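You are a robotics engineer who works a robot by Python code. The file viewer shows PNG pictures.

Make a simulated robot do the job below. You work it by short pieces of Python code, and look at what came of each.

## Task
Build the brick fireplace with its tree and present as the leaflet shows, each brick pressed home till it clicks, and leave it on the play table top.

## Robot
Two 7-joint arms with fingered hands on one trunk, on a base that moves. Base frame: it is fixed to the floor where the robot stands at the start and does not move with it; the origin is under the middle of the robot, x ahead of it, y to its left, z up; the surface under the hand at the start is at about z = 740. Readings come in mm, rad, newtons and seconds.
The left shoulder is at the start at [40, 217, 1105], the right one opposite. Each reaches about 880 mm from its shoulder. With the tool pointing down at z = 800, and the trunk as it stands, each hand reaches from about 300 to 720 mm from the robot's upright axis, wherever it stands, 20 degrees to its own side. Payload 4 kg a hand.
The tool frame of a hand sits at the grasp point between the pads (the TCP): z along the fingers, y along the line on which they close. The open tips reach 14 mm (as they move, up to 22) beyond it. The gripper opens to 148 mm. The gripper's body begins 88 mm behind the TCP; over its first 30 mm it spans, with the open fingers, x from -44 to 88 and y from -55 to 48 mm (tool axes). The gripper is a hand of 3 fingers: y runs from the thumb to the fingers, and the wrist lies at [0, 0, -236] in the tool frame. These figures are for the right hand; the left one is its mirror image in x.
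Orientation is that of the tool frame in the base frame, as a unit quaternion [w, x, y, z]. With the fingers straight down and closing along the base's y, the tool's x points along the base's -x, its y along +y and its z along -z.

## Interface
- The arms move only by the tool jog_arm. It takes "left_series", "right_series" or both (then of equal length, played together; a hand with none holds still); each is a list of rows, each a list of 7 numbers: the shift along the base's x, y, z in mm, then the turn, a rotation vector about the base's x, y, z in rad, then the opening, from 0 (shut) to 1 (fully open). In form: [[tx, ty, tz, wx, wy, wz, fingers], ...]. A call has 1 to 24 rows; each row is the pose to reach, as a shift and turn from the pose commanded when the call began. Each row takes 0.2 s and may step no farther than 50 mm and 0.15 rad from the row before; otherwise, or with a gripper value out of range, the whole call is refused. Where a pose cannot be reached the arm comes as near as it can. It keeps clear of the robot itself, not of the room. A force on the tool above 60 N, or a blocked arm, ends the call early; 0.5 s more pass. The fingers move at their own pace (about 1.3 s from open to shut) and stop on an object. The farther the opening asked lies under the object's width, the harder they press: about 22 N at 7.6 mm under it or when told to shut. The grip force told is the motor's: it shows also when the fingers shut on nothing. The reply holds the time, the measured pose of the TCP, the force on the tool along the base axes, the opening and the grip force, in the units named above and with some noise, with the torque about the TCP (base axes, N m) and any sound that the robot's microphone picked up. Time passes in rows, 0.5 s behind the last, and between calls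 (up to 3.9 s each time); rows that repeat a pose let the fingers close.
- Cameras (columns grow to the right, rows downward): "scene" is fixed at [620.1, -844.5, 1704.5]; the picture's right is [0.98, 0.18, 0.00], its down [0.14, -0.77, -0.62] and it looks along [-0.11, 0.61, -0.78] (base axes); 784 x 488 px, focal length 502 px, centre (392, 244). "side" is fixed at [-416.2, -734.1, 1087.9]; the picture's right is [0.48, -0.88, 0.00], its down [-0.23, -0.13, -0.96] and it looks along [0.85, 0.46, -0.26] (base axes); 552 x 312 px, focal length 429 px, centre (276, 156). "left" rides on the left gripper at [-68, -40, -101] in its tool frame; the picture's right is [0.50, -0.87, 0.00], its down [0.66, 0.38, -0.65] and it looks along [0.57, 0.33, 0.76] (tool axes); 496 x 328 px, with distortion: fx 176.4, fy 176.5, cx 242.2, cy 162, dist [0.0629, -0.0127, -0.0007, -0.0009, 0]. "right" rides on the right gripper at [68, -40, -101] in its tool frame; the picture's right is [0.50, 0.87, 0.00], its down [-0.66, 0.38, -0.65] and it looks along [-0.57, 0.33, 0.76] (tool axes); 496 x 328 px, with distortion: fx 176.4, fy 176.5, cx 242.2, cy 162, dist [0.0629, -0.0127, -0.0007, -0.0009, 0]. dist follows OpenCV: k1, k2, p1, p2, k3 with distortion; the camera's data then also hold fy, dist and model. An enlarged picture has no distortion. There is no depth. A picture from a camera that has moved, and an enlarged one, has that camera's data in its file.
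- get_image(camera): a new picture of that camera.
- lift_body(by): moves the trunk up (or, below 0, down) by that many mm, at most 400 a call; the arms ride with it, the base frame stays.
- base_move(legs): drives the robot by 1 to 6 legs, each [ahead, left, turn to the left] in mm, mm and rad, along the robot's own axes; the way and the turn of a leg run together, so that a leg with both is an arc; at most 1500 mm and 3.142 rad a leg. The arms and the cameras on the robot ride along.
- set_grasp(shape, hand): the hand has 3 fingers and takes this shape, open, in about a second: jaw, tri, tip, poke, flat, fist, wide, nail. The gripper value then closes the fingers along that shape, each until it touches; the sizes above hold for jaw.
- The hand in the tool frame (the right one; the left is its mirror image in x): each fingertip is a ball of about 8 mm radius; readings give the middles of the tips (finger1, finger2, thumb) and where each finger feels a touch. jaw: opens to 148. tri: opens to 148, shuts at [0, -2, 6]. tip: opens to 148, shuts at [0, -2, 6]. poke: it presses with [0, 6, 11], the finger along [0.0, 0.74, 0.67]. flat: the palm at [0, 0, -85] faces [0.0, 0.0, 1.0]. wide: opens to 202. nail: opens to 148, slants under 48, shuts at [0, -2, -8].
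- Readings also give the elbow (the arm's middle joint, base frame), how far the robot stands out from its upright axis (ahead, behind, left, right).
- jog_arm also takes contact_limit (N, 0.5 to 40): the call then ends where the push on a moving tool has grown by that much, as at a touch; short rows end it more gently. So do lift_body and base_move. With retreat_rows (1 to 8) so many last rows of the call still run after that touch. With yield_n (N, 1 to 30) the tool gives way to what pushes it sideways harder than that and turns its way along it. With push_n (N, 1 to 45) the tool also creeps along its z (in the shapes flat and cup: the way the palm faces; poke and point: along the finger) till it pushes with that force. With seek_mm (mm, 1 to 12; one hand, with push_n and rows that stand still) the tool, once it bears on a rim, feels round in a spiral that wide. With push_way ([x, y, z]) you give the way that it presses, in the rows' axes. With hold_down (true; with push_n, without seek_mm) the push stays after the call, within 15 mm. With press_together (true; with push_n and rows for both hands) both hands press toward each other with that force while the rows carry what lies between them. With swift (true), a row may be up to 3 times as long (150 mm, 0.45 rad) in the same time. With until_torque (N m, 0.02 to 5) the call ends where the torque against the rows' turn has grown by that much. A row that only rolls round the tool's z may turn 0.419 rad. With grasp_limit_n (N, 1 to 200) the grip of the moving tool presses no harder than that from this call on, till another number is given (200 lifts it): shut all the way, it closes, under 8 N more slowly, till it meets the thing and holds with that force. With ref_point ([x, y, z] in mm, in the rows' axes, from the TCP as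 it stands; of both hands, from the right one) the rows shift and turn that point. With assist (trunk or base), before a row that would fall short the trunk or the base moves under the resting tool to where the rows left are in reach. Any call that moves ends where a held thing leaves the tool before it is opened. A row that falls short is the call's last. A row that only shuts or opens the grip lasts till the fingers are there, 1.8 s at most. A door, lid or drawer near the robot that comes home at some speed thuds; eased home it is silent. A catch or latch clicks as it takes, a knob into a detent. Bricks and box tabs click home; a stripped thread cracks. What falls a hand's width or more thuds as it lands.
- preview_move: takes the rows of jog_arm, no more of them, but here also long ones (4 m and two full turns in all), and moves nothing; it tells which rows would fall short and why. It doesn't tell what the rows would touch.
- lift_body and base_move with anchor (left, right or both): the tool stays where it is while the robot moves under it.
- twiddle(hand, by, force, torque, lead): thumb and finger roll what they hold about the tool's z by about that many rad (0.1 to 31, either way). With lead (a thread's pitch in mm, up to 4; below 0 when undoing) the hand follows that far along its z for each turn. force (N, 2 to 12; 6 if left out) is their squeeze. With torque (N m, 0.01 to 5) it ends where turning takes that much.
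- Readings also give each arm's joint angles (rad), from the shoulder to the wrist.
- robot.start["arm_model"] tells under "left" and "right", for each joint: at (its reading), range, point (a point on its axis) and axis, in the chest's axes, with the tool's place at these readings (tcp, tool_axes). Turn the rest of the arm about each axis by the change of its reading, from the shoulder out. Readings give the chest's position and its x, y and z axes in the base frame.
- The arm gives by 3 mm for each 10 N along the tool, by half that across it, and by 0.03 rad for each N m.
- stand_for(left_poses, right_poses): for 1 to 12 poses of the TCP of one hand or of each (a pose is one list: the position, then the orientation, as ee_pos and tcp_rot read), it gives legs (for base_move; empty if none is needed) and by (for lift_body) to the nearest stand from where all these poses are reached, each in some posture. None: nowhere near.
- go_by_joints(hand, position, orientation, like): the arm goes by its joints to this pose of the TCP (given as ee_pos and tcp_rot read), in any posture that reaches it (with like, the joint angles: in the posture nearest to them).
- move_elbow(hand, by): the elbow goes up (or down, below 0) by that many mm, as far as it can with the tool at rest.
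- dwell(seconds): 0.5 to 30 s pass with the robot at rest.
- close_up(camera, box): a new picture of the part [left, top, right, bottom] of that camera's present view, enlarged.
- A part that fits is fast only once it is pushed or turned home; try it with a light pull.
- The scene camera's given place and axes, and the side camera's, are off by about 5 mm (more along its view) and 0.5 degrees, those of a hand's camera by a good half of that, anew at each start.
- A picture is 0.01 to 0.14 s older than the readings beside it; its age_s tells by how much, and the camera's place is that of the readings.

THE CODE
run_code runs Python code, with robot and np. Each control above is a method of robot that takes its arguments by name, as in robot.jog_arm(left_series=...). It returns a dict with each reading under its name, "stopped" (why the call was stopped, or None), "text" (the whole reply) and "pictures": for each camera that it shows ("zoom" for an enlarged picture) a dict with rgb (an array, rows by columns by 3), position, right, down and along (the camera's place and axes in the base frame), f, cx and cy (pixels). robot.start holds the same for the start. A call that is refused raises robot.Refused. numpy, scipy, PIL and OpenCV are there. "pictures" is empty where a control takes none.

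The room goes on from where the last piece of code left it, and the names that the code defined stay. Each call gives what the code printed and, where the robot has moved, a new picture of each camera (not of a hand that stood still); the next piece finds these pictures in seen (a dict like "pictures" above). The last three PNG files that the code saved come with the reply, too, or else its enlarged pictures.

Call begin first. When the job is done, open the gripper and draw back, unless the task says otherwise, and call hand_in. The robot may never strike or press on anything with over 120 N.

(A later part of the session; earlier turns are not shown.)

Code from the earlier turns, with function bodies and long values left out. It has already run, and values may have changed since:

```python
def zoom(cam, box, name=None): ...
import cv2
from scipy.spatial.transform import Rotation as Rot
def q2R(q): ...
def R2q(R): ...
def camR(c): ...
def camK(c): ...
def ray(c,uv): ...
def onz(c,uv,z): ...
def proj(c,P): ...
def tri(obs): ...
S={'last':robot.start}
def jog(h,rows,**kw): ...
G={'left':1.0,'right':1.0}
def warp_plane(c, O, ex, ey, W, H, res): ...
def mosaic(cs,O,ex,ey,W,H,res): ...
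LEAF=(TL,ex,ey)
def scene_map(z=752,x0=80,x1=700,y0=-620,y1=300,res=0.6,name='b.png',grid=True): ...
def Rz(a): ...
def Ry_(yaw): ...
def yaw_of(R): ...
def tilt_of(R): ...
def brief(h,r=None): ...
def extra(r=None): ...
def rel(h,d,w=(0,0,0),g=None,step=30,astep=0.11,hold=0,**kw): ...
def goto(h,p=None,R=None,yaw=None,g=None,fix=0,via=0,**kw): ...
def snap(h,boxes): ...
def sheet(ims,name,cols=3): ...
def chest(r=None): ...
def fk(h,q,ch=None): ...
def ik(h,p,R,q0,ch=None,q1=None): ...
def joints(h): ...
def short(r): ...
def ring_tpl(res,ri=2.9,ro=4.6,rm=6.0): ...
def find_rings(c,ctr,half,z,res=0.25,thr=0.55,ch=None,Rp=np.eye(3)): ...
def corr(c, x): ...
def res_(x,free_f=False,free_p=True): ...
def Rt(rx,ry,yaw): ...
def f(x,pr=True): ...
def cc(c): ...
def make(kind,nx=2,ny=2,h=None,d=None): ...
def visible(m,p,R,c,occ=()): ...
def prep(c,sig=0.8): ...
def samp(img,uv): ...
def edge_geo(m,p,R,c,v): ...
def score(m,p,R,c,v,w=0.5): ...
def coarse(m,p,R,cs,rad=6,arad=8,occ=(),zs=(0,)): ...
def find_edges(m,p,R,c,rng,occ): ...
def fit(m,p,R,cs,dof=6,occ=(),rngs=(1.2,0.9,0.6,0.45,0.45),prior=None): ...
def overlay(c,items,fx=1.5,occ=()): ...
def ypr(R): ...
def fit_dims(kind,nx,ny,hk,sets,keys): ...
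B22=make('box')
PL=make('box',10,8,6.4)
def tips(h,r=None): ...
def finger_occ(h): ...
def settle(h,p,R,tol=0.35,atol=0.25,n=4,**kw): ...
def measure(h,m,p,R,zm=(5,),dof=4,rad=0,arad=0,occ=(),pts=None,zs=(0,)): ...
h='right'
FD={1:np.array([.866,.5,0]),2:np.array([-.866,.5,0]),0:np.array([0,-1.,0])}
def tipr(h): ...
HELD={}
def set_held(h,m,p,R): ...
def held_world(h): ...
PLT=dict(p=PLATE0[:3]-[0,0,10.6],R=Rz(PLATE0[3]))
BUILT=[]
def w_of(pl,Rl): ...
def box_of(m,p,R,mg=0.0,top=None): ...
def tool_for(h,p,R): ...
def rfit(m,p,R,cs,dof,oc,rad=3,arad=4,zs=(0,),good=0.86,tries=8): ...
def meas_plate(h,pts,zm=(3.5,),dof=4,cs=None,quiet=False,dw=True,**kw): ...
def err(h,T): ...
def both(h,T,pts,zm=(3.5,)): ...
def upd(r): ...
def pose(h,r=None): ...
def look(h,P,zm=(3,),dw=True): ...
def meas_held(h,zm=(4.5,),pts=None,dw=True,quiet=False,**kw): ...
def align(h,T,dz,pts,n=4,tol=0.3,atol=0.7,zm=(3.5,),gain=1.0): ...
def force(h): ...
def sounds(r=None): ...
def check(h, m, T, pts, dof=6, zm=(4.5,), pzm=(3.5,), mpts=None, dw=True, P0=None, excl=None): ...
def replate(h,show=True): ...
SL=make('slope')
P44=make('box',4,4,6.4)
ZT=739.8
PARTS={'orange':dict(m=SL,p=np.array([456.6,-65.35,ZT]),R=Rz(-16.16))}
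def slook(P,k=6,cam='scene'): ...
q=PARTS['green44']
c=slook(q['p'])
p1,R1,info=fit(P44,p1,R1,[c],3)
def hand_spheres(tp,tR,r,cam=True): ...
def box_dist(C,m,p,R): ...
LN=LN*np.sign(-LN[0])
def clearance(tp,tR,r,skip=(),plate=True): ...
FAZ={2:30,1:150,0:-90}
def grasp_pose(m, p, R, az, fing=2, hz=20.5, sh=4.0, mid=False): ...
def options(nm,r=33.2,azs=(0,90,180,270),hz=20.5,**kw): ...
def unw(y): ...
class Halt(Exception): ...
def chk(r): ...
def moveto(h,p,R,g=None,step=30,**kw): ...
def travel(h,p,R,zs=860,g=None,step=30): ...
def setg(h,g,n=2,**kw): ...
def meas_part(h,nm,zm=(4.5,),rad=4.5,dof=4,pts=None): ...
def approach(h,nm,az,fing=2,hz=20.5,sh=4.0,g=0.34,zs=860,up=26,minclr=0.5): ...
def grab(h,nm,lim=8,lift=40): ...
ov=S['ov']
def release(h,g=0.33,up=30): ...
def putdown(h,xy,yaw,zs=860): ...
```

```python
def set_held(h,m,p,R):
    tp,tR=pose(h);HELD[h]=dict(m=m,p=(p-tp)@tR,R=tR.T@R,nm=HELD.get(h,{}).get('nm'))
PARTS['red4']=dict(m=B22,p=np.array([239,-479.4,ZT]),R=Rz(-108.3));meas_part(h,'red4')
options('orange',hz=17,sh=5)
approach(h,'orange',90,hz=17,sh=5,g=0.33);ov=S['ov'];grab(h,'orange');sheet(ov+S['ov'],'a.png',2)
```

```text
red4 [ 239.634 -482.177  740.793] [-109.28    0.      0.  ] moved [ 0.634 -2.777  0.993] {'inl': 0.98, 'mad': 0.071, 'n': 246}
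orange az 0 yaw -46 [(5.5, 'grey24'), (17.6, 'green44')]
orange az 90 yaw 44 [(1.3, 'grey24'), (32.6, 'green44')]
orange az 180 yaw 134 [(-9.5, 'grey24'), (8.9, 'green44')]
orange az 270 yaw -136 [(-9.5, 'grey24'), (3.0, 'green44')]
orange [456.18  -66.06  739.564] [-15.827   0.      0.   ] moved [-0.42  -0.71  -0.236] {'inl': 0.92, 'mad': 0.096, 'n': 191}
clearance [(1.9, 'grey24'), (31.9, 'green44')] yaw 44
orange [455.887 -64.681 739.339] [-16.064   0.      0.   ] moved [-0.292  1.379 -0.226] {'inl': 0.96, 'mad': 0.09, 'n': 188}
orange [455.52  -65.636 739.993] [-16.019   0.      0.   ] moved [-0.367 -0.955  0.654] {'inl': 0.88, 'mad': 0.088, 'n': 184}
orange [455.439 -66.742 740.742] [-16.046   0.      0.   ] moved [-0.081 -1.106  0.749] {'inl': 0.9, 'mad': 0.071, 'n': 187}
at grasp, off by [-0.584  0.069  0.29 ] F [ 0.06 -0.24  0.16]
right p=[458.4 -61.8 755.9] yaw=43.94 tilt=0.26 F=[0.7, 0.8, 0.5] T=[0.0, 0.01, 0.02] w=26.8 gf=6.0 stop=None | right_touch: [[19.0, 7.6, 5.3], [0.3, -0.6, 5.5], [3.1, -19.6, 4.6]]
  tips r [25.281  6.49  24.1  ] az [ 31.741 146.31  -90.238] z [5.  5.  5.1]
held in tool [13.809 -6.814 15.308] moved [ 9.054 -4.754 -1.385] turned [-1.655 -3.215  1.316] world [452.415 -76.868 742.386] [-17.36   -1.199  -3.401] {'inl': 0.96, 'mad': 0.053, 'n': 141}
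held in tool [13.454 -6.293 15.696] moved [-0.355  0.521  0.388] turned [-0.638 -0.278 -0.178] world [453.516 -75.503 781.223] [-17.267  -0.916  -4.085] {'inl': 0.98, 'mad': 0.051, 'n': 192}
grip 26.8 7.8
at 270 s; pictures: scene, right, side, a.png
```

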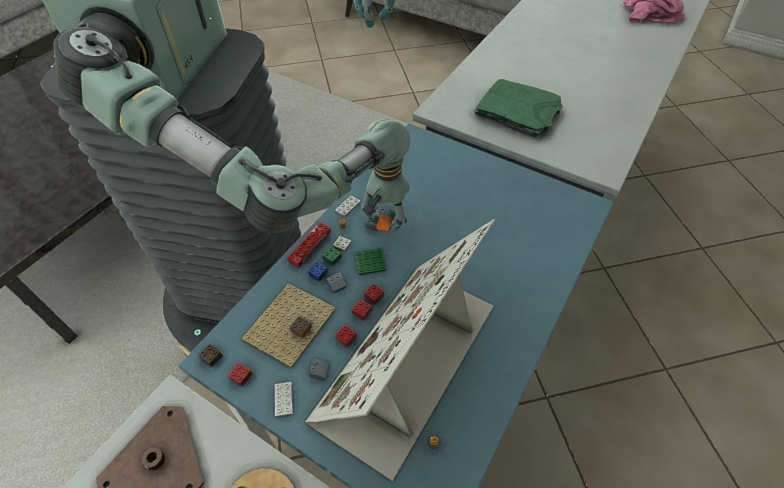

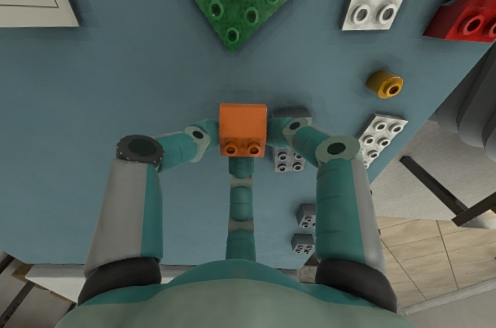

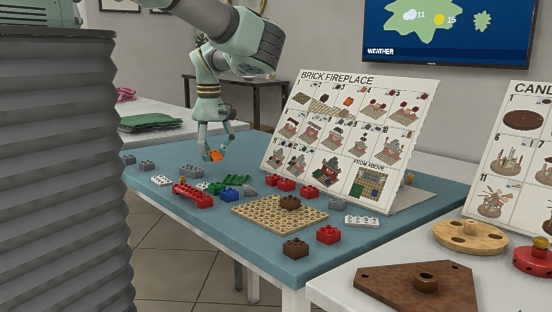

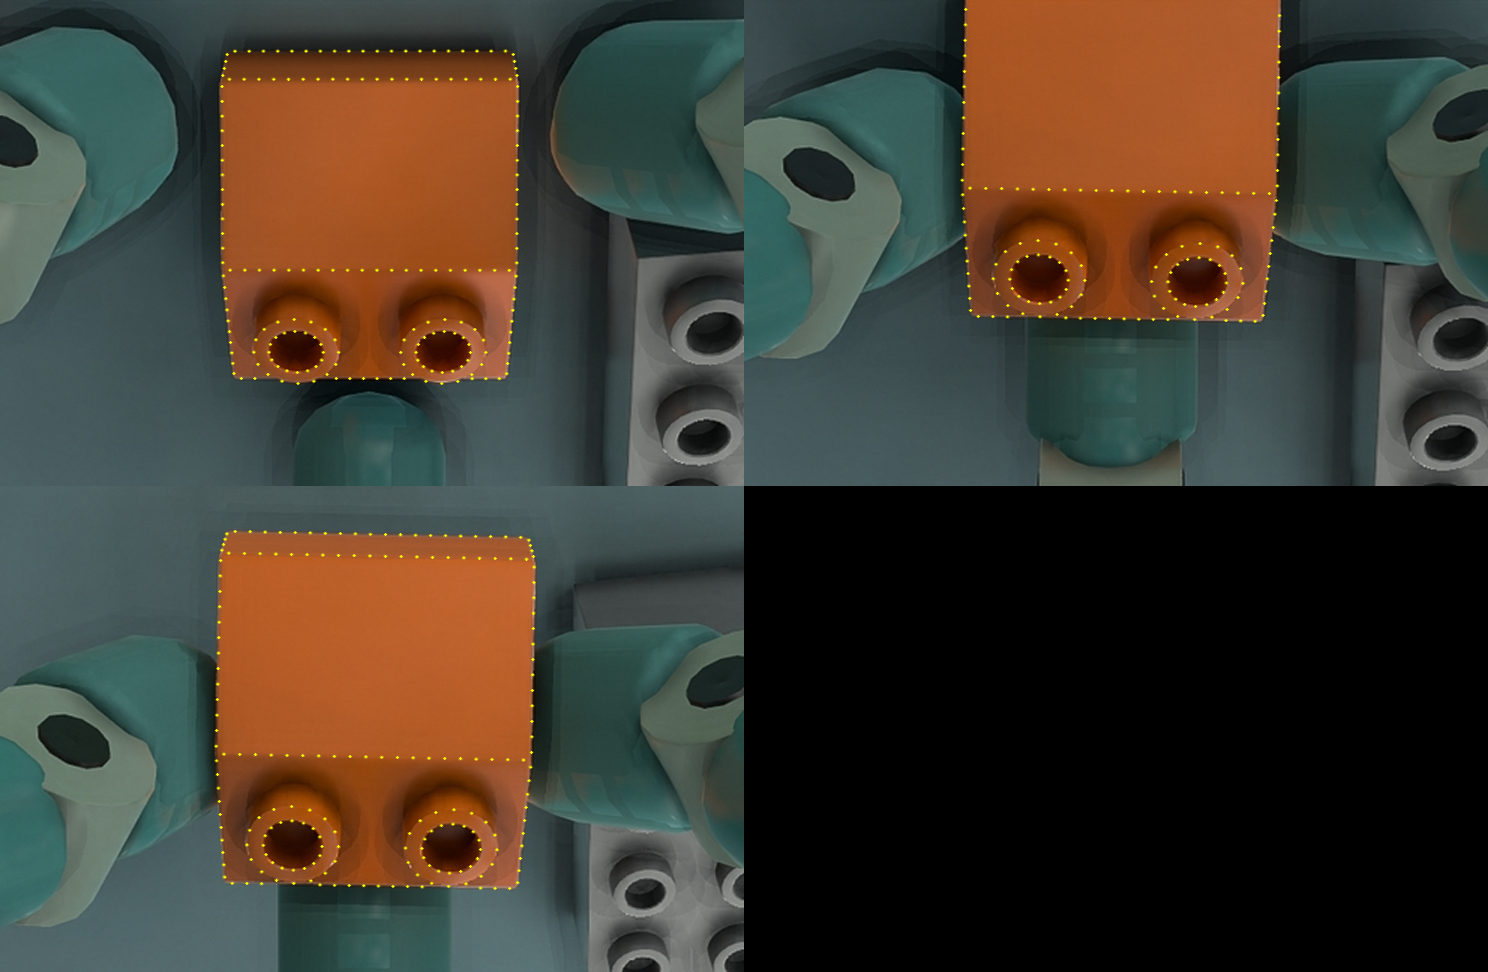

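```python
def plate_occ(h):
    oc=finger_occ(h)+[box_of(m,*w_of(pl,Rl),0.5) for m,pl,Rl,_ in BUILT]
    if h in HELD: oc.append(box_of(HELD[h]['m'],*held_world(h),1))
    tp,tR=pose(h)
    for t in np.array(S['last'][h+'_fingertips']):
        u=np.array([t[0],t[1],0]);r=np.linalg.norm(u);u/=r
        for a,z,rad in ((min(r+28,r*0.45+44),-37,12),(min(r+24,r*0.3+44),-50,12),(46,-62,12),(43,-74,13)): oc.append((tp+tR@(u*a+[0,0,z]),rad))
    return oc
def auto_pts(h,k=3.0,n=2):
    c=S['full'];v=visible(PL,PLT['p'],PLT['R'],c,plate_occ(h))&(PL['K']==2)
    W=PL['P'][v]@PLT['R'].T+PLT['p'];uv=proj(c,W);ok=uv[:,1]<235;W=W[ok];uv=uv[ok]
    if len(W)==0: raise Halt('plate not in view')
    wt=1/np.linalg.norm(W-c['position'],axis=1)**2;out=[]
    for i in range(n):
        I=(np.abs(uv[::8,None,0]-uv[None,:,0])<496/k/2*0.85)&(np.abs(uv[::8,None,1]-uv[None,:,1])<328/k/2*0.8)
        s=I@wt;j=s.argmax()
        if i and (I[j]&(wt>0)).sum()<40: break
        out.append(W[::8][j]);wt=wt*~I[j]
    return out
def meas_plate(h,pts=None,zm=(3.2,),dof=6,cs=None,quiet=False,dw=True,**kw):
    if cs is None: cs=look(h,(lambda:auto_pts(h,zm[0])) if pts is None else [w_of(q,np.eye(3))[0] for q in pts],zm,dw=dw)
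    oc=plate_occ(h);R0=Rz(ypr(PLT['R'])[0])
    p,R,info=rfit(PL,PLT['p'],R0,cs,4,oc,arad=0,tries=2,good=0.8,**kw)
    if dof==6 and info['n']>400:
        p6,R6,i6=fit(PL,p,R,cs,6,oc,rngs=(0.5,0.45))
        if np.abs(ypr(R6)[1:]).max()<0.5: p,R,info=p6,R6,i6
    if not quiet: print('plate',p,ypr(R),'moved',p-PLT['p'],info)
    PLT.update(p=p,R=R);S['pinfo']=info
    S['ov']=[overlay(c,[(PL,p,R)],1.5,oc) for c in cs]
def hover(h,T,zs=860,up=22):
    p,R=w_of(*T);tp,tR=tool_for(h,p,R);print('tool yaw',round(yaw_of(tR)),'tilt',round(tilt_of(tR),1),'clearance',clearance(tp,tR,31))
    travel(h,tp+[0,0,up],tR,max(zs,tp[2]+up+10),step=25);joints(h)
T=(np.array([0,32,25.6]),np.eye(3))
hover(h,T);ok=align(h,T,7.5,None,zm=(3.2,));print(ok)
sheet(S['ov'],'a.png',2)
```

```text
tool yaw -48 tilt 4.0 clearance [(4.3, 'brown1'), (15.3, 'plate')]
  q [0.705, 1.098, -1.009, 1.831, -2.491, 1.768, 2.506] elbow [103.7, -514.0, 1091.2] chest [-48.5, 15.4, 1226.2]
err [ 1.332 -0.619 22.025] ang [-0.674 -0.273  0.409] inl 0.95 0.99 | plate [ 298.213 -350.722  740.005] -109.11 | in tool [13.518 -6.603 16.073]
err [-0.202 -1.336  7.465] ang [-0.152  0.004 -0.142] inl 0.95 1.0 | plate [ 297.86  -349.926  740.381] -109.09 | in tool [13.524 -6.568 16.075]
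err [-0.579  0.326  8.197] ang [-0.184 -0.179 -0.146] inl 0.98 0.98 | plate [ 298.061 -349.986  739.238] -109.15 | in tool [13.489 -6.619 16.068]
err [-0.094  0.219  6.848] ang [-0.159 -0.229 -0.198] inl 0.97 1.0 | plate [ 296.37  -349.702  739.198] -109.24 | in tool [13.492 -6.643 16.058]
True
at 280 s; pictures: scene, right, side, a.png
```

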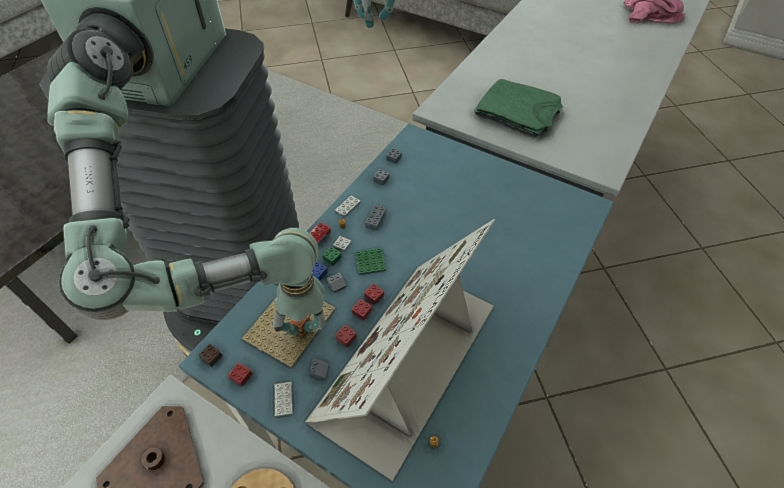

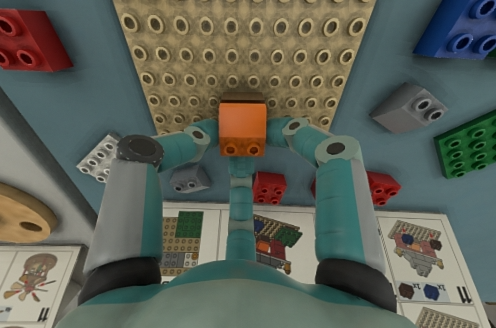

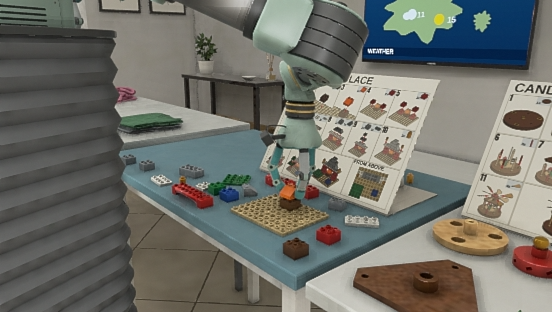

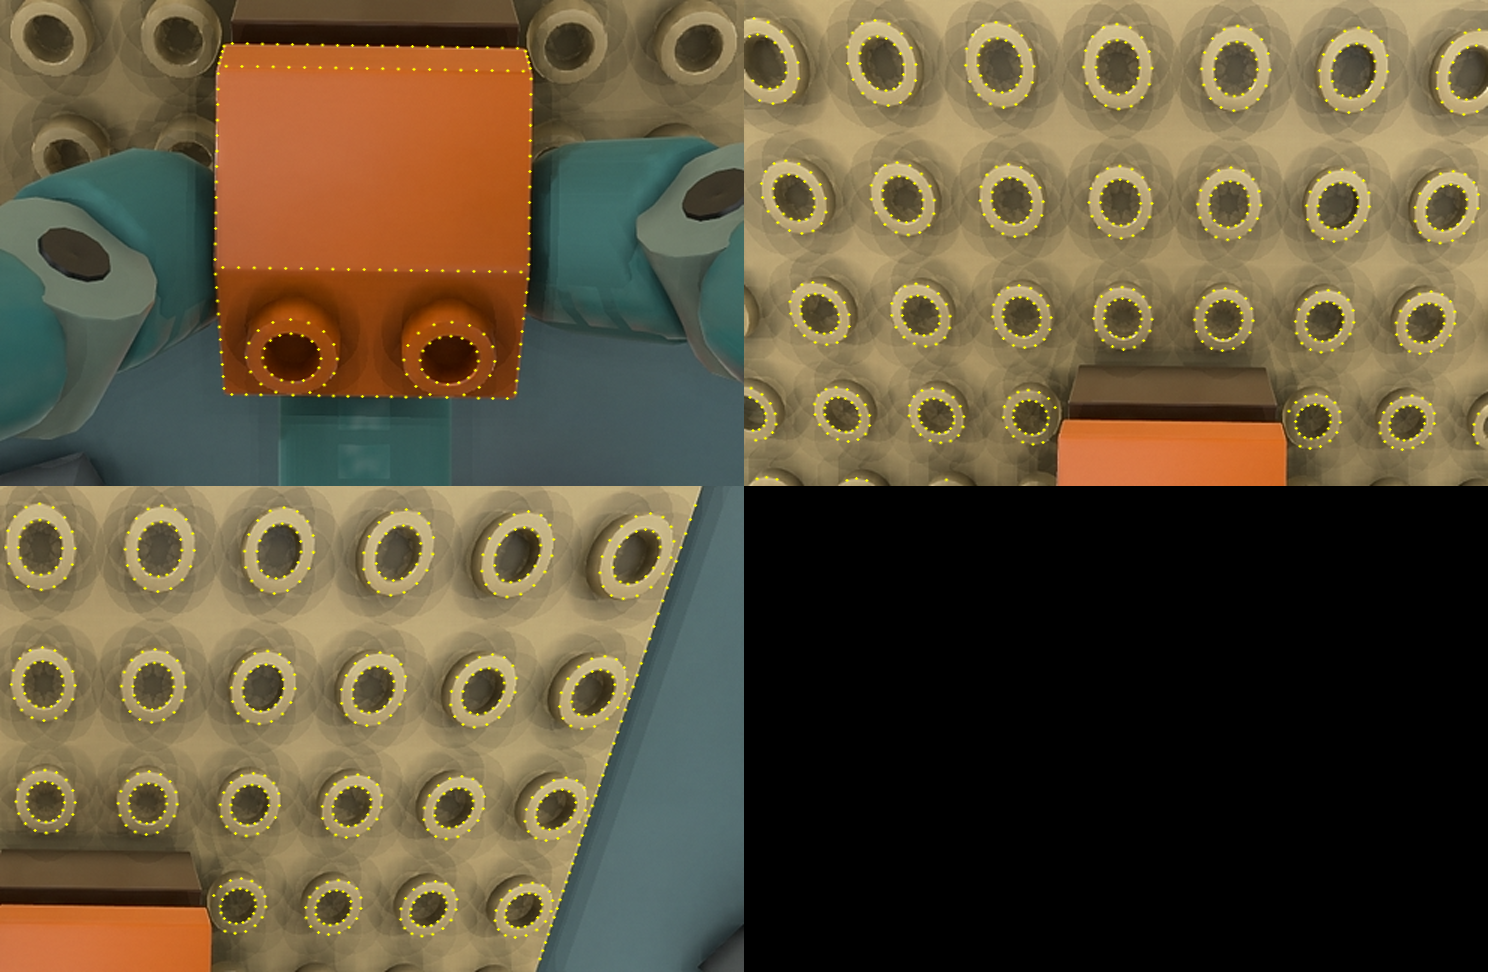

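```python
def heard(r=None):
    r=r or S['last'];return r.get('heard')
def seat(h,T,fmax=13,slip=1.5,amax=3.5,n=14,zm=(3.2,),st=1.6):
    e,a=err(h,T);p_in=HELD[h]['p'].copy();clicked=False;pushed=0
    for i in range(n):
        lat=-PLT['R']@np.r_[e[:2],0] if (e[2]>4.3 or force(h)[2]<1.0) else np.zeros(3)
        dz=max(st,min(2.5,e[2]-4.6)) if e[2]>5.2 else st
        r=rel(h,lat*0.8+[0,0,-dz],hold=1);s1=heard()
        upd(robot.dwell(seconds=0.5));s2=heard();F=force(h)
        meas_held(h,quiet=True,dw=False);ov=S['ov'];meas_plate(h,None,zm,quiet=True,dw=False);S['ov']=ov+S['ov'];e,a=err(h,T)
        print(' e',e.round(2),'a',a.round(1),'F',F.round(1),'slip',(HELD[h]['p']-p_in).round(1),S['info']['inl'],S['pinfo']['inl'],s1 or '',s2 or '')
        if (s1 and 'click' in str(s1)) or (s2 and 'click' in str(s2)): clicked=True;break
        if F[2]>fmax or p_in[2]-HELD[h]['p'][2]>slip or (np.abs(a[:2]).max()>amax) or e[2]<0.1: break
    return clicked,e,a
def unload(h,to=0.8):
    for i in range(5):
        F=force(h)
        if F[2]<to+0.7: break
        rel(h,[0,0,min(4,(F[2]-to*0.5)/2.2)],step=2,hold=1);upd(robot.dwell(seconds=0.5))
    print('unloaded',force(h))
print(seat(h,T));sheet(S['ov'][:2],'a.png',2)
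```

```text
e [0.33 0.17 4.39] a [-0.2  0.  -0.1] F [-0.5 -0.1 -0.2] slip [0.  0.1 0. ] 0.97 0.99  
 e [-0.14  0.15  3.39] a [-1.  -0.2 -0.1] F [-0.2 -1.2  2.4] slip [ 0.1 -0.3 -0.3] 0.95 0.99  
 e [-0.1   0.15  3.31] a [-1.6  0.1  0. ] F [-0.4 -0.2  4.9] slip [ 0.2 -0.2 -0.7] 0.95 0.99  
 e [-0.17  0.14  3.1 ] a [-2.  -0.  -0.1] F [-0.1 -1.2  6.5] slip [ 0.2 -0.3 -1. ] 0.93 0.99  
 e [-0.18  0.17  2.65] a [-3.9  0.4  0.1] F [ 0.2 -1.5  8.5] slip [ 0.4 -0.5 -1.2] 0.95 0.99  
(False, array([-0.178,  0.171,  2.646]), array([-3.864,  0.424,  0.06 ]))
at 285 s; pictures: scene, right, side, a.png
```

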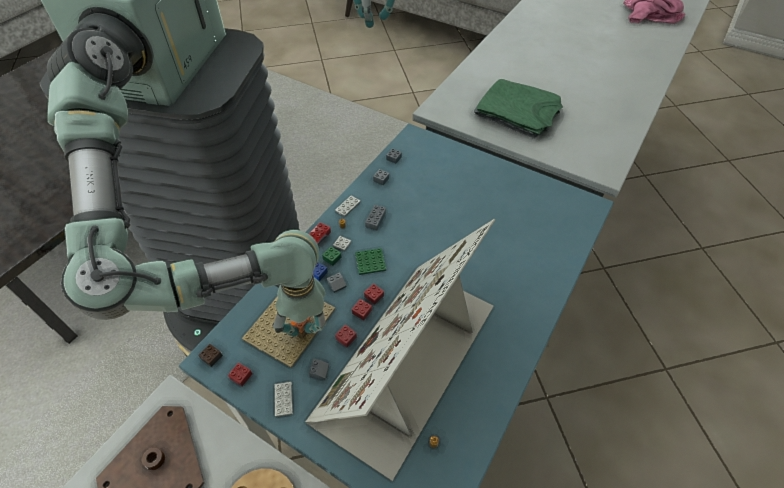

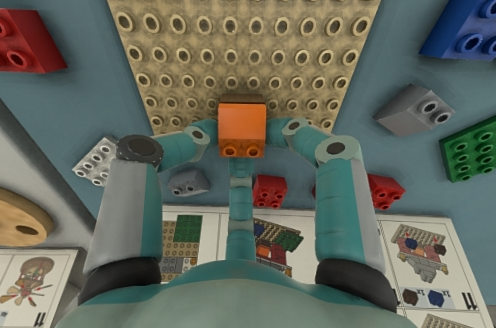

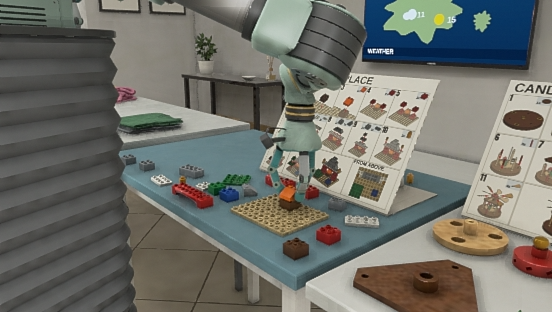

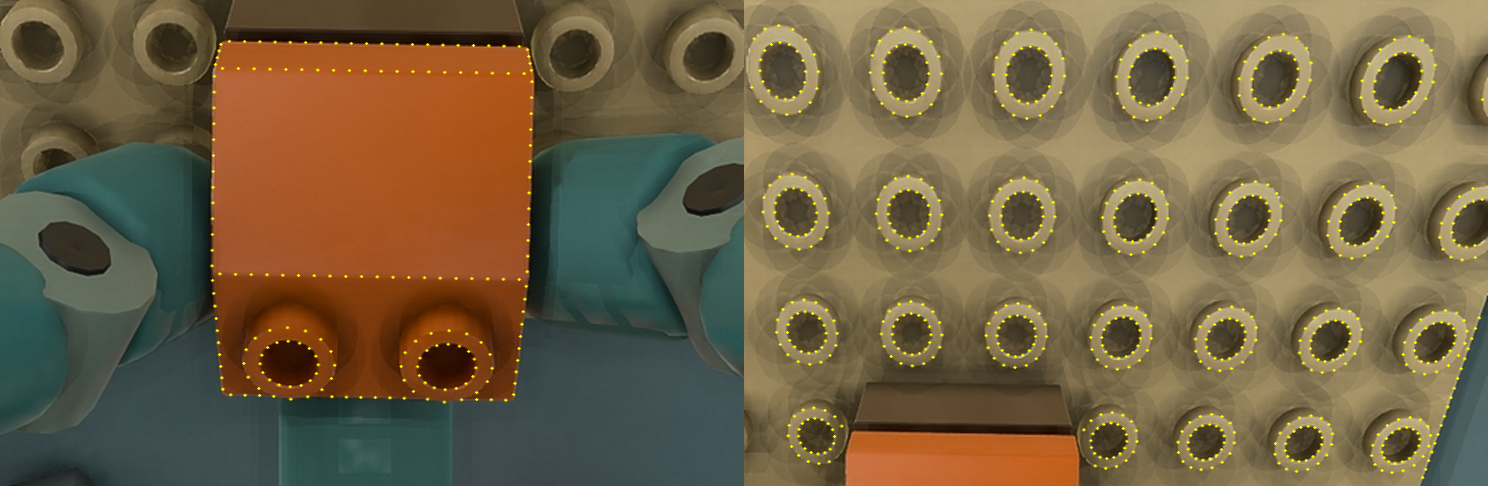

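```python
def press(h,pts,ztop,yaw,fmax=26,need_click=True,extra_f=3,st=2.0):
    # pts: plate-frame xy points, ztop: plate-frame height of the stud tops when seated
    clicks=0
    def at(xy,dz): return w_of([xy[0],xy[1],ztop+14+dz],np.eye(3))[0]
    p0,R0=pose(h);pz=at(pts[0],26)
    if p0[2]<pz[2]-2: chk(rel(h,[0,0,pz[2]-p0[2]],step=10))
    moveto(h,pz,Ry_(yaw),step=15)
    if G[h]!=0:
        setg(h,0,3,grasp_limit_n=200)
        for i in range(4):
            if S['last'][h+'_grip_width']<1.5: break
            upd(robot.dwell(seconds=0.5))
    for xy in pts:
        chk(goto(h,at(xy,10),R=Ry_(yaw),step=8))
        for i in range(3):
            meas_plate(h,quiet=True);d=at(xy,9)-pose(h)[0]
            if np.abs(d[:2]).max()<0.7: break
            chk(rel(h,d,step=4,hold=1))
        rel(h,d+[0,0,-4],step=3,hold=1);log=[];cl=False;Fc=None
        for i in range(26):
            r=rel(h,[0,0,-st],hold=2);F=force(h);log.append(round(F[2],1))
            if heard(r): log.append(heard(r))
            if heard(r) and 'click' in str(heard(r)):
                if not cl: Fc=F[2]
                cl=True;clicks+=1
            if r['stopped'] or F[2]>fmax or (cl and F[2]>Fc+extra_f) or np.hypot(F[0],F[1])>9: break
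        print('press',xy,log,'lat',F[:2].round(1),'z',round(pose(h)[0][2]-at(xy,0)[2],1),'w',r[h+'_grip_width'])
        r=rel(h,[0,0,max(F[2],0)/2.2+10],step=3)
        if heard(r): print('  heard on lift',heard(r))
    chk(rel(h,[0,0,18],step=9));setg(h,0.45,2)
    return clicks
unload(h);release(h,0.33,32)
check(h,SL,T,None);ov=S['ov'][:1]
n=press(h,[(0,38)],25.6+23.4,-49)
check(h,SL,T,None);sheet(ov+S['ov'][:1],'a.png',2)
```

```text
unloaded [0.28 0.09 0.92]
released 49.0 [ 0.19 -0.22  0.17] None
placed err [-0.165  0.194  2.381] ang [-3.714  0.327 -0.073] inl 0.91 0.99 | plate [ 298.261 -349.719  738.391] -109.37
press (0, 38) [np.float64(1.4), np.float64(5.0), np.float64(7.3), np.float64(10.2), np.float64(16.0), np.float64(19.9), np.float64(25.2), np.float64(28.5)] lat [-3.3 -0.7] z -0.5 w 0.0
placed err [0.021 0.238 1.02 ] ang [-7.639 -0.056 -0.101] inl 0.86 0.98 | plate [ 296.841 -350.016  740.087] -109.32
at 308 s; pictures: scene, right, side, a.png
```

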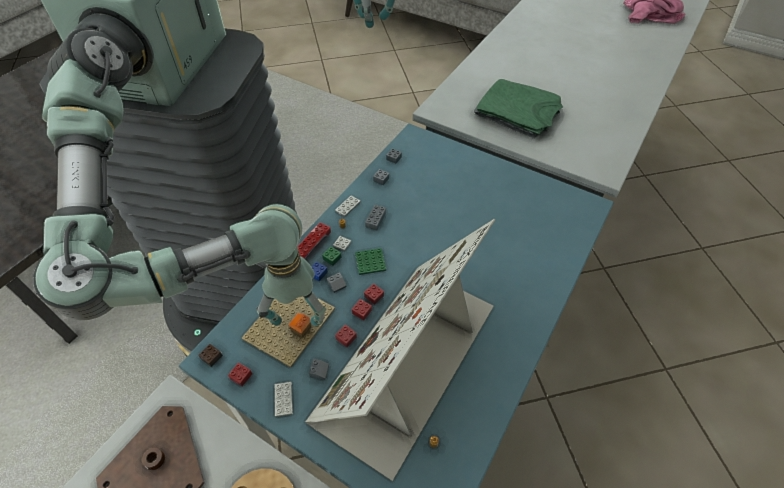

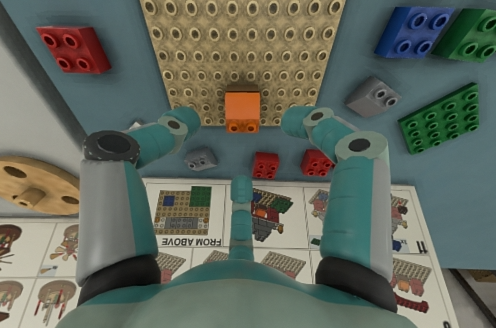

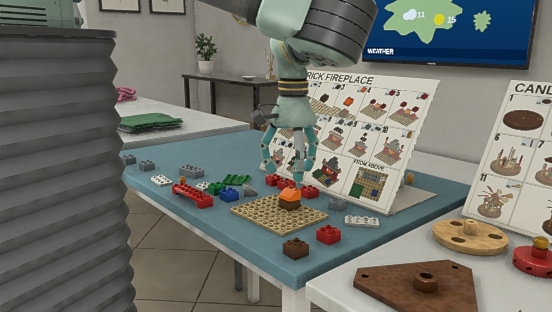

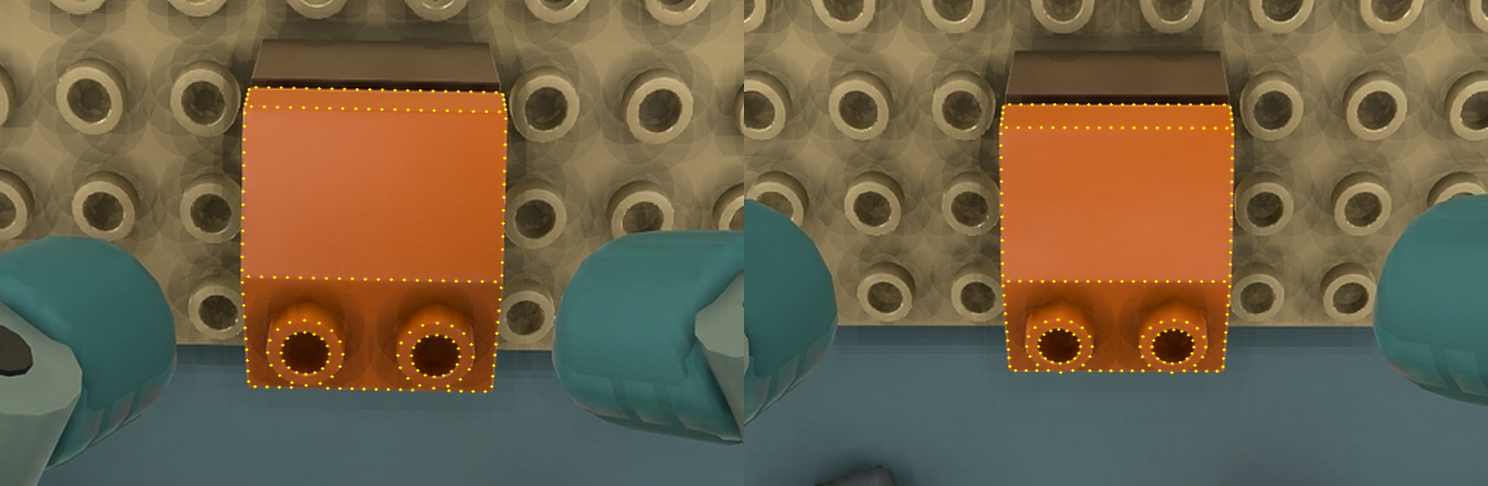

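```python
n=press(h,[(0,24)],25.6+19.2,-49,fmax=22)
check(h,SL,T,None);sheet(S['ov'][:2],'a.png',2)
```

```text
press (0, 24) [np.float64(0.1), np.float64(0.7), np.float64(3.9), np.float64(7.2), np.float64(10.6), np.float64(15.4), np.float64(14.5), 'click', np.float64(18.3)] lat [-2.6 -0.2] z -3.9 w 0.0
placed err [-0.101  0.371 -0.711] ang [-1.524 -0.065 -0.073] inl 0.81 0.98 | plate [ 297.488 -348.926  739.706] -109.27
at 325 s; pictures: scene, right, side, a.png
```

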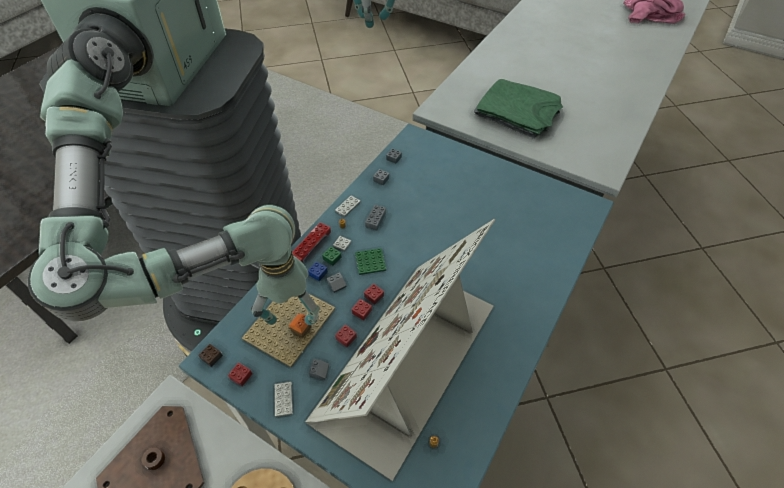

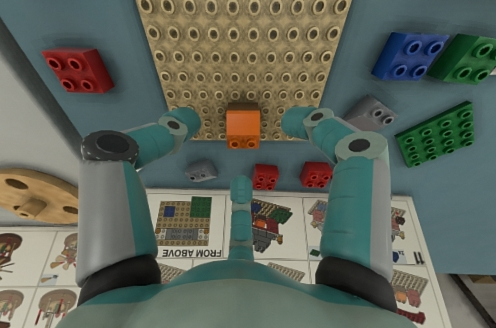

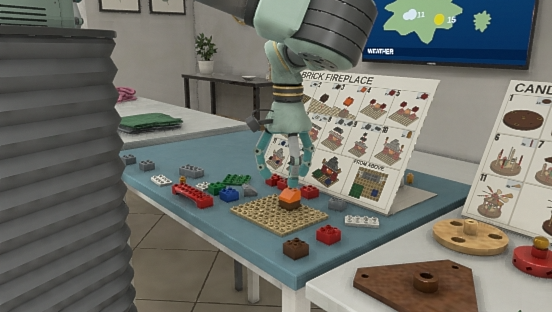

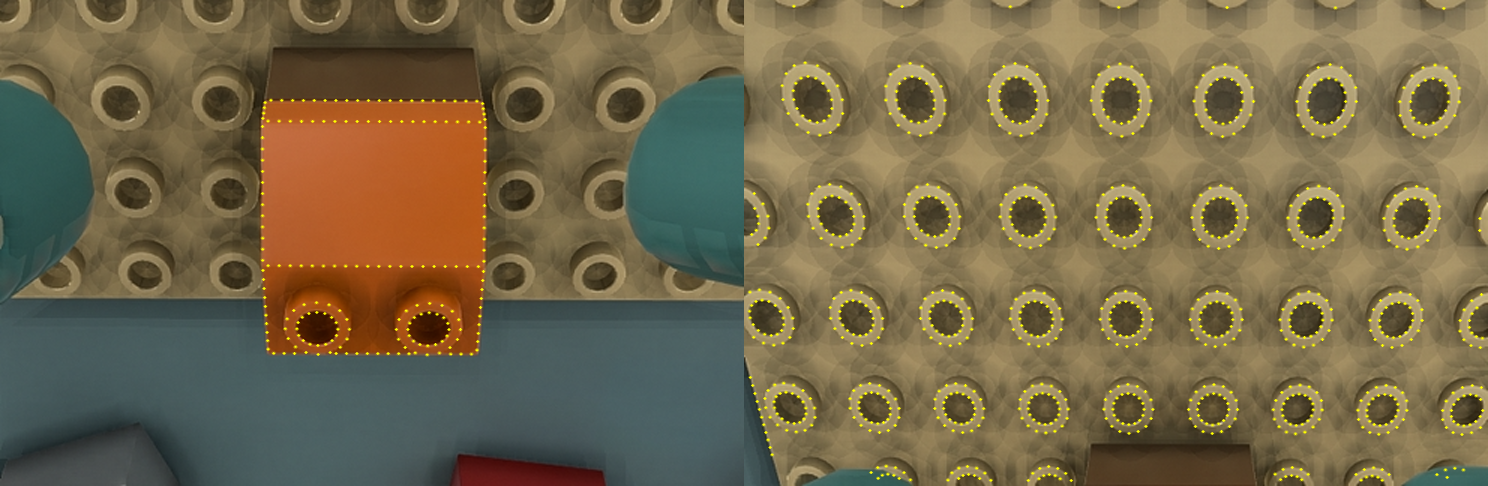

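```python
BUILT.append((SL,T[0],T[1],'orange'))
def side_view(pl,k=6):
    return slook(w_of(pl,np.eye(3))[0],k,'side')['rgb']
sv=cv2.resize(side_view([0,32,25]),None,fx=1.4,fy=1.4,interpolation=cv2.INTER_CUBIC)
approach(h,'red4',180,sh=4.5,zs=850);grab(h,'red4')
T=(np.array([-48,32,6.4]),Rz(0))
hover(h,T,zs=850);ok=align(h,T,7.5,None,zm=(3.2,));print(ok)
sheet([sv]+S['ov'],'a.png',2)
```

```text
red4 [ 238.374 -483.176  739.995] [-109.063    0.       0.   ] moved [-1.26  -0.999 -0.798] {'inl': 0.98, 'mad': 0.059, 'n': 246}
clearance [(15.0, 'plate'), (18.0, 'brown2')] yaw 41
red4 [ 238.649 -482.443  740.349] [-109.268    0.       0.   ] moved [0.275 0.733 0.354] {'inl': 0.99, 'mad': 0.046, 'n': 244}
red4 [ 238.282 -481.837  739.88 ] [-109.176    0.       0.   ] moved [-0.367  0.606 -0.469] {'inl': 0.99, 'mad': 0.056, 'n': 244}
at grasp, off by [0.361 0.095 0.029] F [ 0.17  0.09 -0.19]
right p=[ 241.3 -479.1  760.3] yaw=40.86 tilt=0.00 F=[0.6, -0.1, 0.6] T=[0.04, -0.02, -0.01] w=32.9 gf=7.0 stop=None | right_touch: [[17.7, 6.8, 4.5], [-8.1, 5.0, 4.7], [3.3, -19.4, 4.6]]
  tips r [24.751 15.571 25.303] az [ 31.956 151.624 -90.906] z [4.7 5.4 4.2]
held in tool [ 4.412 -2.794 19.968] moved [ 0.887 -0.394 -0.511] turned [-2.104 -2.339  2.363] world [ 237.894 -482.724  740.492] [-111.545   -0.474   -3.104] {'inl': 0.96, 'mad': 0.049, 'n': 219}
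held in tool [ 4.348 -2.826 20.542] moved [-0.064 -0.032  0.574] turned [1.087 1.181 0.675] world [ 238.072 -484.405  780.105] [-112.215   -0.184   -1.46 ] {'inl': 0.99, 'mad': 0.037, 'n': 219}
grip 31.1 8.8
tool yaw 44 tilt 1.6 clearance [(1.0, 'plate'), (14.1, 'brown1')]
  q [0.784, 1.011, -1.183, 1.936, -2.615, 1.74, 1.159] elbow [129.1, -495.7, 1078.3] chest [-47.8, 14.7, 1225.2]
err [ 1.318 -0.045 20.554] ang [ 0.749 -0.988  1.289] inl 1.0 0.98 | plate [ 296.82  -349.691  739.758] -109.29 | in tool [ 5.204 -3.169 20.263]
err [-0.949  0.603  7.9  ] ang [-0.192 -0.145  0.098] inl 1.0 0.97 | plate [ 296.997 -349.161  739.584] -109.27 | in tool [ 5.228 -3.133 20.084]
err [ 1.019 -0.031  7.517] ang [-0.164 -0.159  0.08 ] inl 1.0 0.97 | plate [ 296.954 -349.551  739.963] -109.28 | in tool [ 5.228 -3.141 20.096]
err [-0.795  0.219  7.847] ang [-0.128 -0.214  0.102] inl 1.0 0.97 | plate [ 295.485 -350.295  739.877] -109.37 | in tool [ 5.282 -3.186 20.044]
err [ 0.066 -0.278  7.082] ang [-0.136 -0.195  0.043] inl 1.0 0.97 | plate [ 296.325 -348.548  740.728] -109.32 | in tool [ 5.24  -3.166 20.108]
True
at 351 s; pictures: scene, right, side, a.png
```

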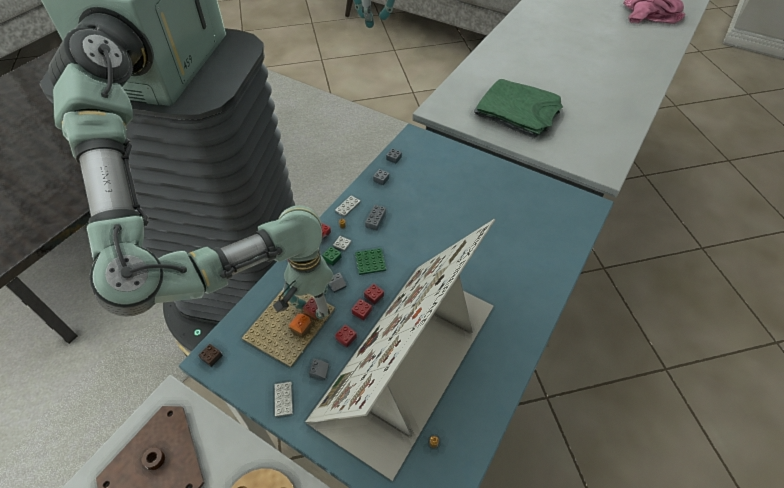

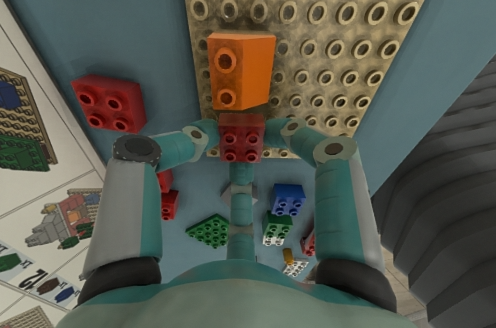

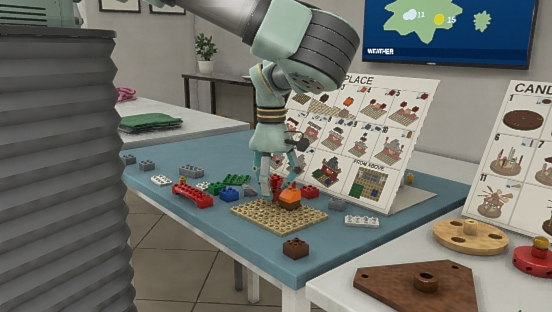

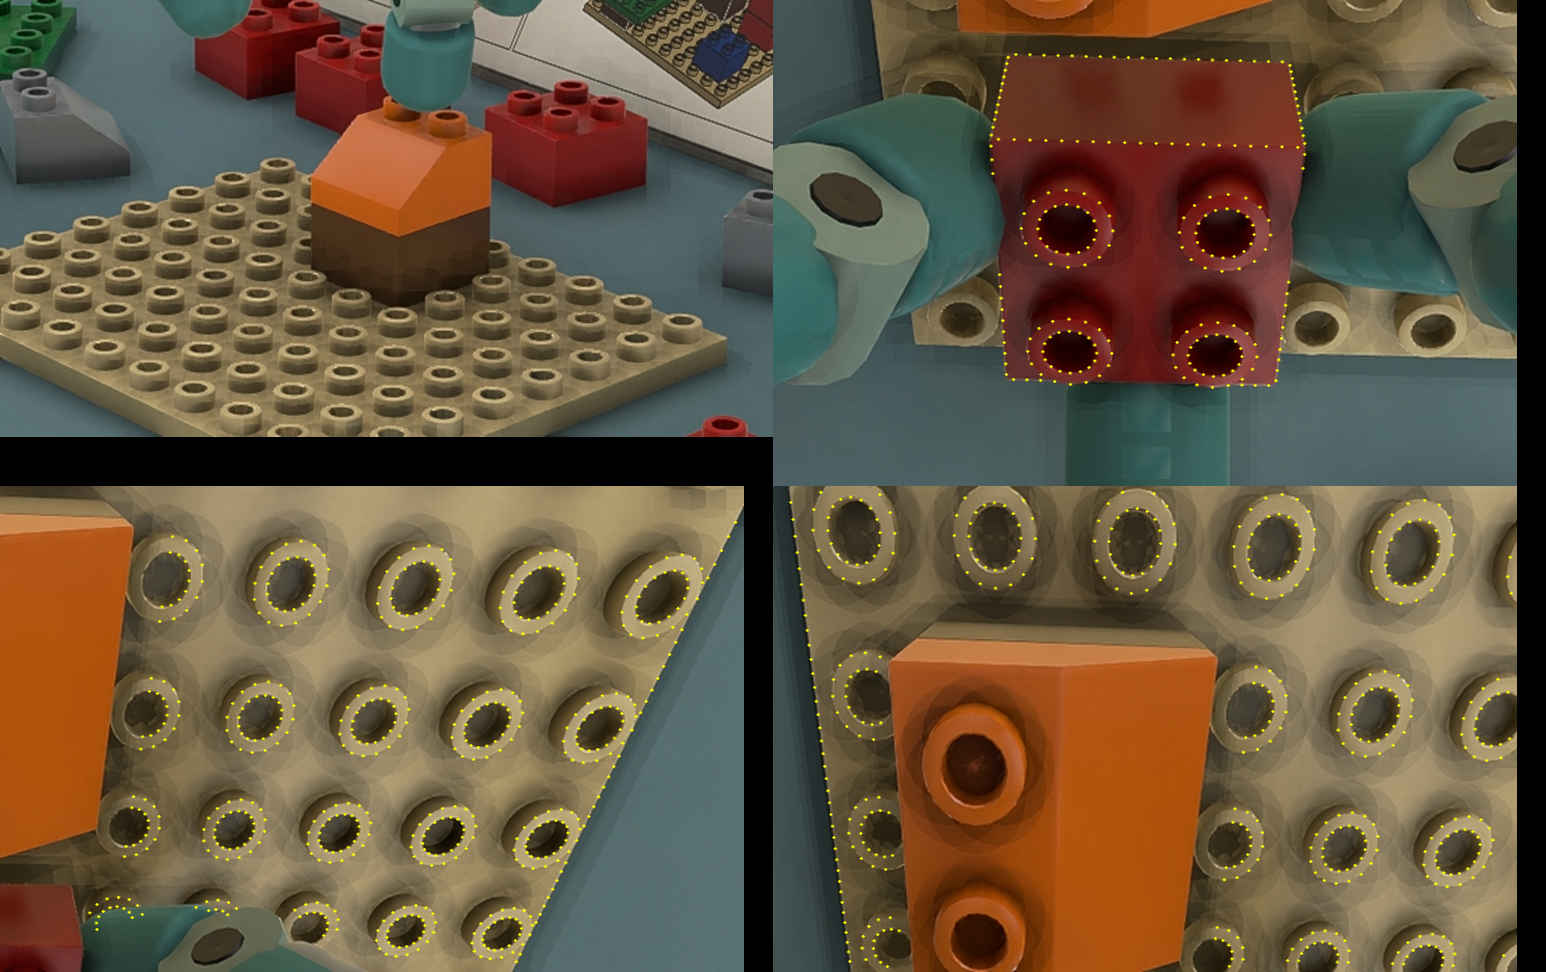

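```python
def align(h,T,dz,pts=None,n=6,tol=0.35,atol=0.7,zm=(3.2,)):
    for i in range(n+1):
        e,a=both(h,T,pts,zm)
        if S['info']['inl']<0.6 or S['pinfo']['inl']<0.6: sheet(S['ov'],'a.png',2);raise Halt('poor fit')
        if np.hypot(e[0],e[1])<tol and abs(e[2]-dz)<1.5 and np.abs(a).max()<atol: return True
        if i==n: return np.hypot(e[0],e[1])<0.7
        p,R=w_of(*T);tp,tR=tool_for(h,p+[0,0,dz],R);p0,R0=pose(h)
        if np.abs(a).max()<atol*0.7: tR=R0;tp=p+[0,0,dz]-tR@HELD[h]['p']
        d=tp-p0
        if np.linalg.norm(d)<2.5: d=d*0.6
        chk(rel(h,d,Rot.from_matrix(tR@R0.T).as_rotvec(),step=5,hold=1,contact_limit=5) if d[2]<-3 else rel(h,d,Rot.from_matrix(tR@R0.T).as_rotvec(),step=5,hold=1))
def finish(h,T,ppts=None,ztop=None,yaw=None,g=0.33,fmax=26,**kw):
    m=HELD[h]['m'];nm=HELD[h]['nm'];cl,e,a=seat(h,T,**kw)
    if e[2]>3.75 or np.hypot(e[0],e[1])>1.0: sheet(S['ov'],'a.png',2);raise Halt('not entered')
    unload(h);yw=yaw_of(pose(h)[1]);release(h,g,32)
    e,a=check(h,m,T,None);ov=S['ov'][:1]
    if e[2]>3.9 or np.hypot(e[0],e[1])>1.0: sheet(S['ov'],'a.png',2);raise Halt('not entered')
    n=press(h,ppts or [T[0][:2]],ztop or T[0][2]+m['h']+4.2,yw if yaw is None else yaw,fmax=fmax)
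    e,a=check(h,m,T,None);BUILT.append((m,T[0],T[1],nm));print(nm,'clicks',n+cl)
    sheet(ov+S['ov'][:1]+[side_view(T[0])],'a.png',3);return n+cl
finish(h,T)
```

```text
e [0.3  0.11 5.15] a [-0.2 -0.2  0. ] F [ 0.1  0.1 -0.1] slip [-0.  0.  0.] 0.99 0.97  
 e [-0.2  -0.12  3.71] a [-0.2 -0.1  0.1] F [ 0.4 -0.2  0.2] slip [-0. -0. -0.] 0.98 0.96  
 e [ 0.21 -0.07  3.55] a [ 0.1 -0.2  0. ] F [0.3 0.7 3.2] slip [ 0.1 -0.2 -0.6] 0.98 0.97  
 e [ 0.1  -0.02  3.31] a [-0.2 -0.4 -0. ] F [-0.2  0.1  5.9] slip [ 0.2 -0.1 -1. ] 0.98 0.97  
 e [0.12 0.04 3.32] a [ 0. -1. -0.] F [ 0.  -0.9  9.2] slip [ 0.4 -0.3 -1.5] 0.98 0.98  
unloaded [ 0.14  0.31 -0.15]
released 50.4 [-0.06  0.1   0.25] None
placed err [-0.336  0.141  2.677] ang [ 0.341 -0.269 -0.023] inl 0.98 0.99 | plate [ 295.198 -349.892  740.793] -109.55
press [-48.  32.] [np.float64(4.3), np.float64(8.8), np.float64(10.5), np.float64(12.8), np.float64(15.2), np.float64(18.7), np.float64(21.4), 'click', np.float64(25.5)] lat [-2.3 -1.9] z -1.4 w 0.1
placed err [-0.342  0.173 -0.62 ] ang [0.352 0.125 0.035] inl 0.95 0.97 | plate [ 295.58  -350.492  740.132] -109.53
red4 clicks 1
at 378 s; pictures: scene, right, side
```

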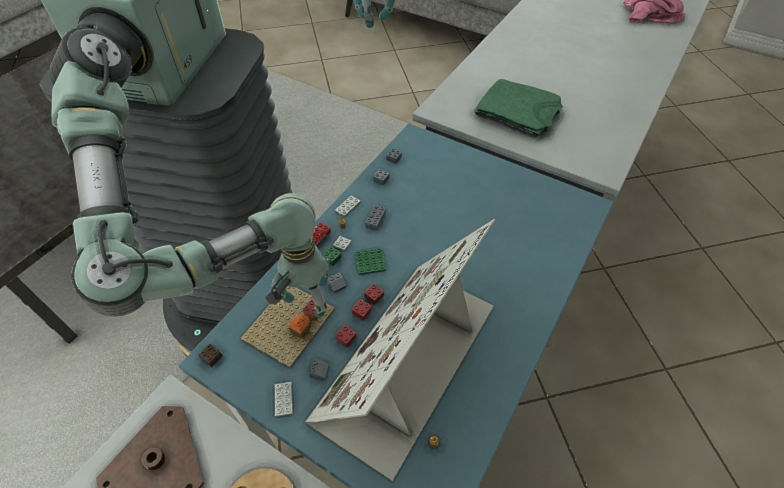

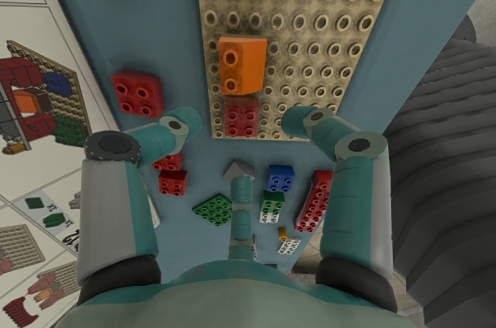

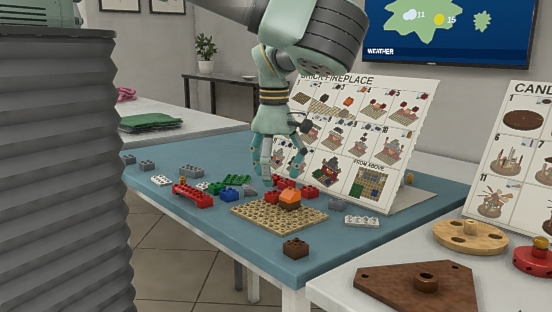

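```python
travel(h,[400,-280,880],Ry_(-30),880,g=0.9)
cs=look(h,[[480,-330,790],[550,-170,760]],(1.5,))
full=S['full']
def draw_leaf(c,fx=2):
    im=cv2.resize(c['rgb'],None,fx=fx,fy=fx,interpolation=cv2.INTER_CUBIC)
    O,ex,ey=LEAF
    for u,v in [(u,v) for u in np.arange(0,421,10) for v in (0,297)]+[(u,v) for u in (0,420) for v in np.arange(0,298,10)]:
        P=O+ex*u+ey*v
        if (P-c['position'])@c['along']>30:
            q=proj(c,P)[0]*fx
            if np.abs(q).max()<5000: cv2.circle(im,(int(q[0]),int(q[1])),2,(255,0,0),-1)
    return im
sheet([draw_leaf(full)]+[draw_leaf(c) for c in cs],'b.png',2)
```

```text
at 382 s; pictures: scene, right, side, b.png
```

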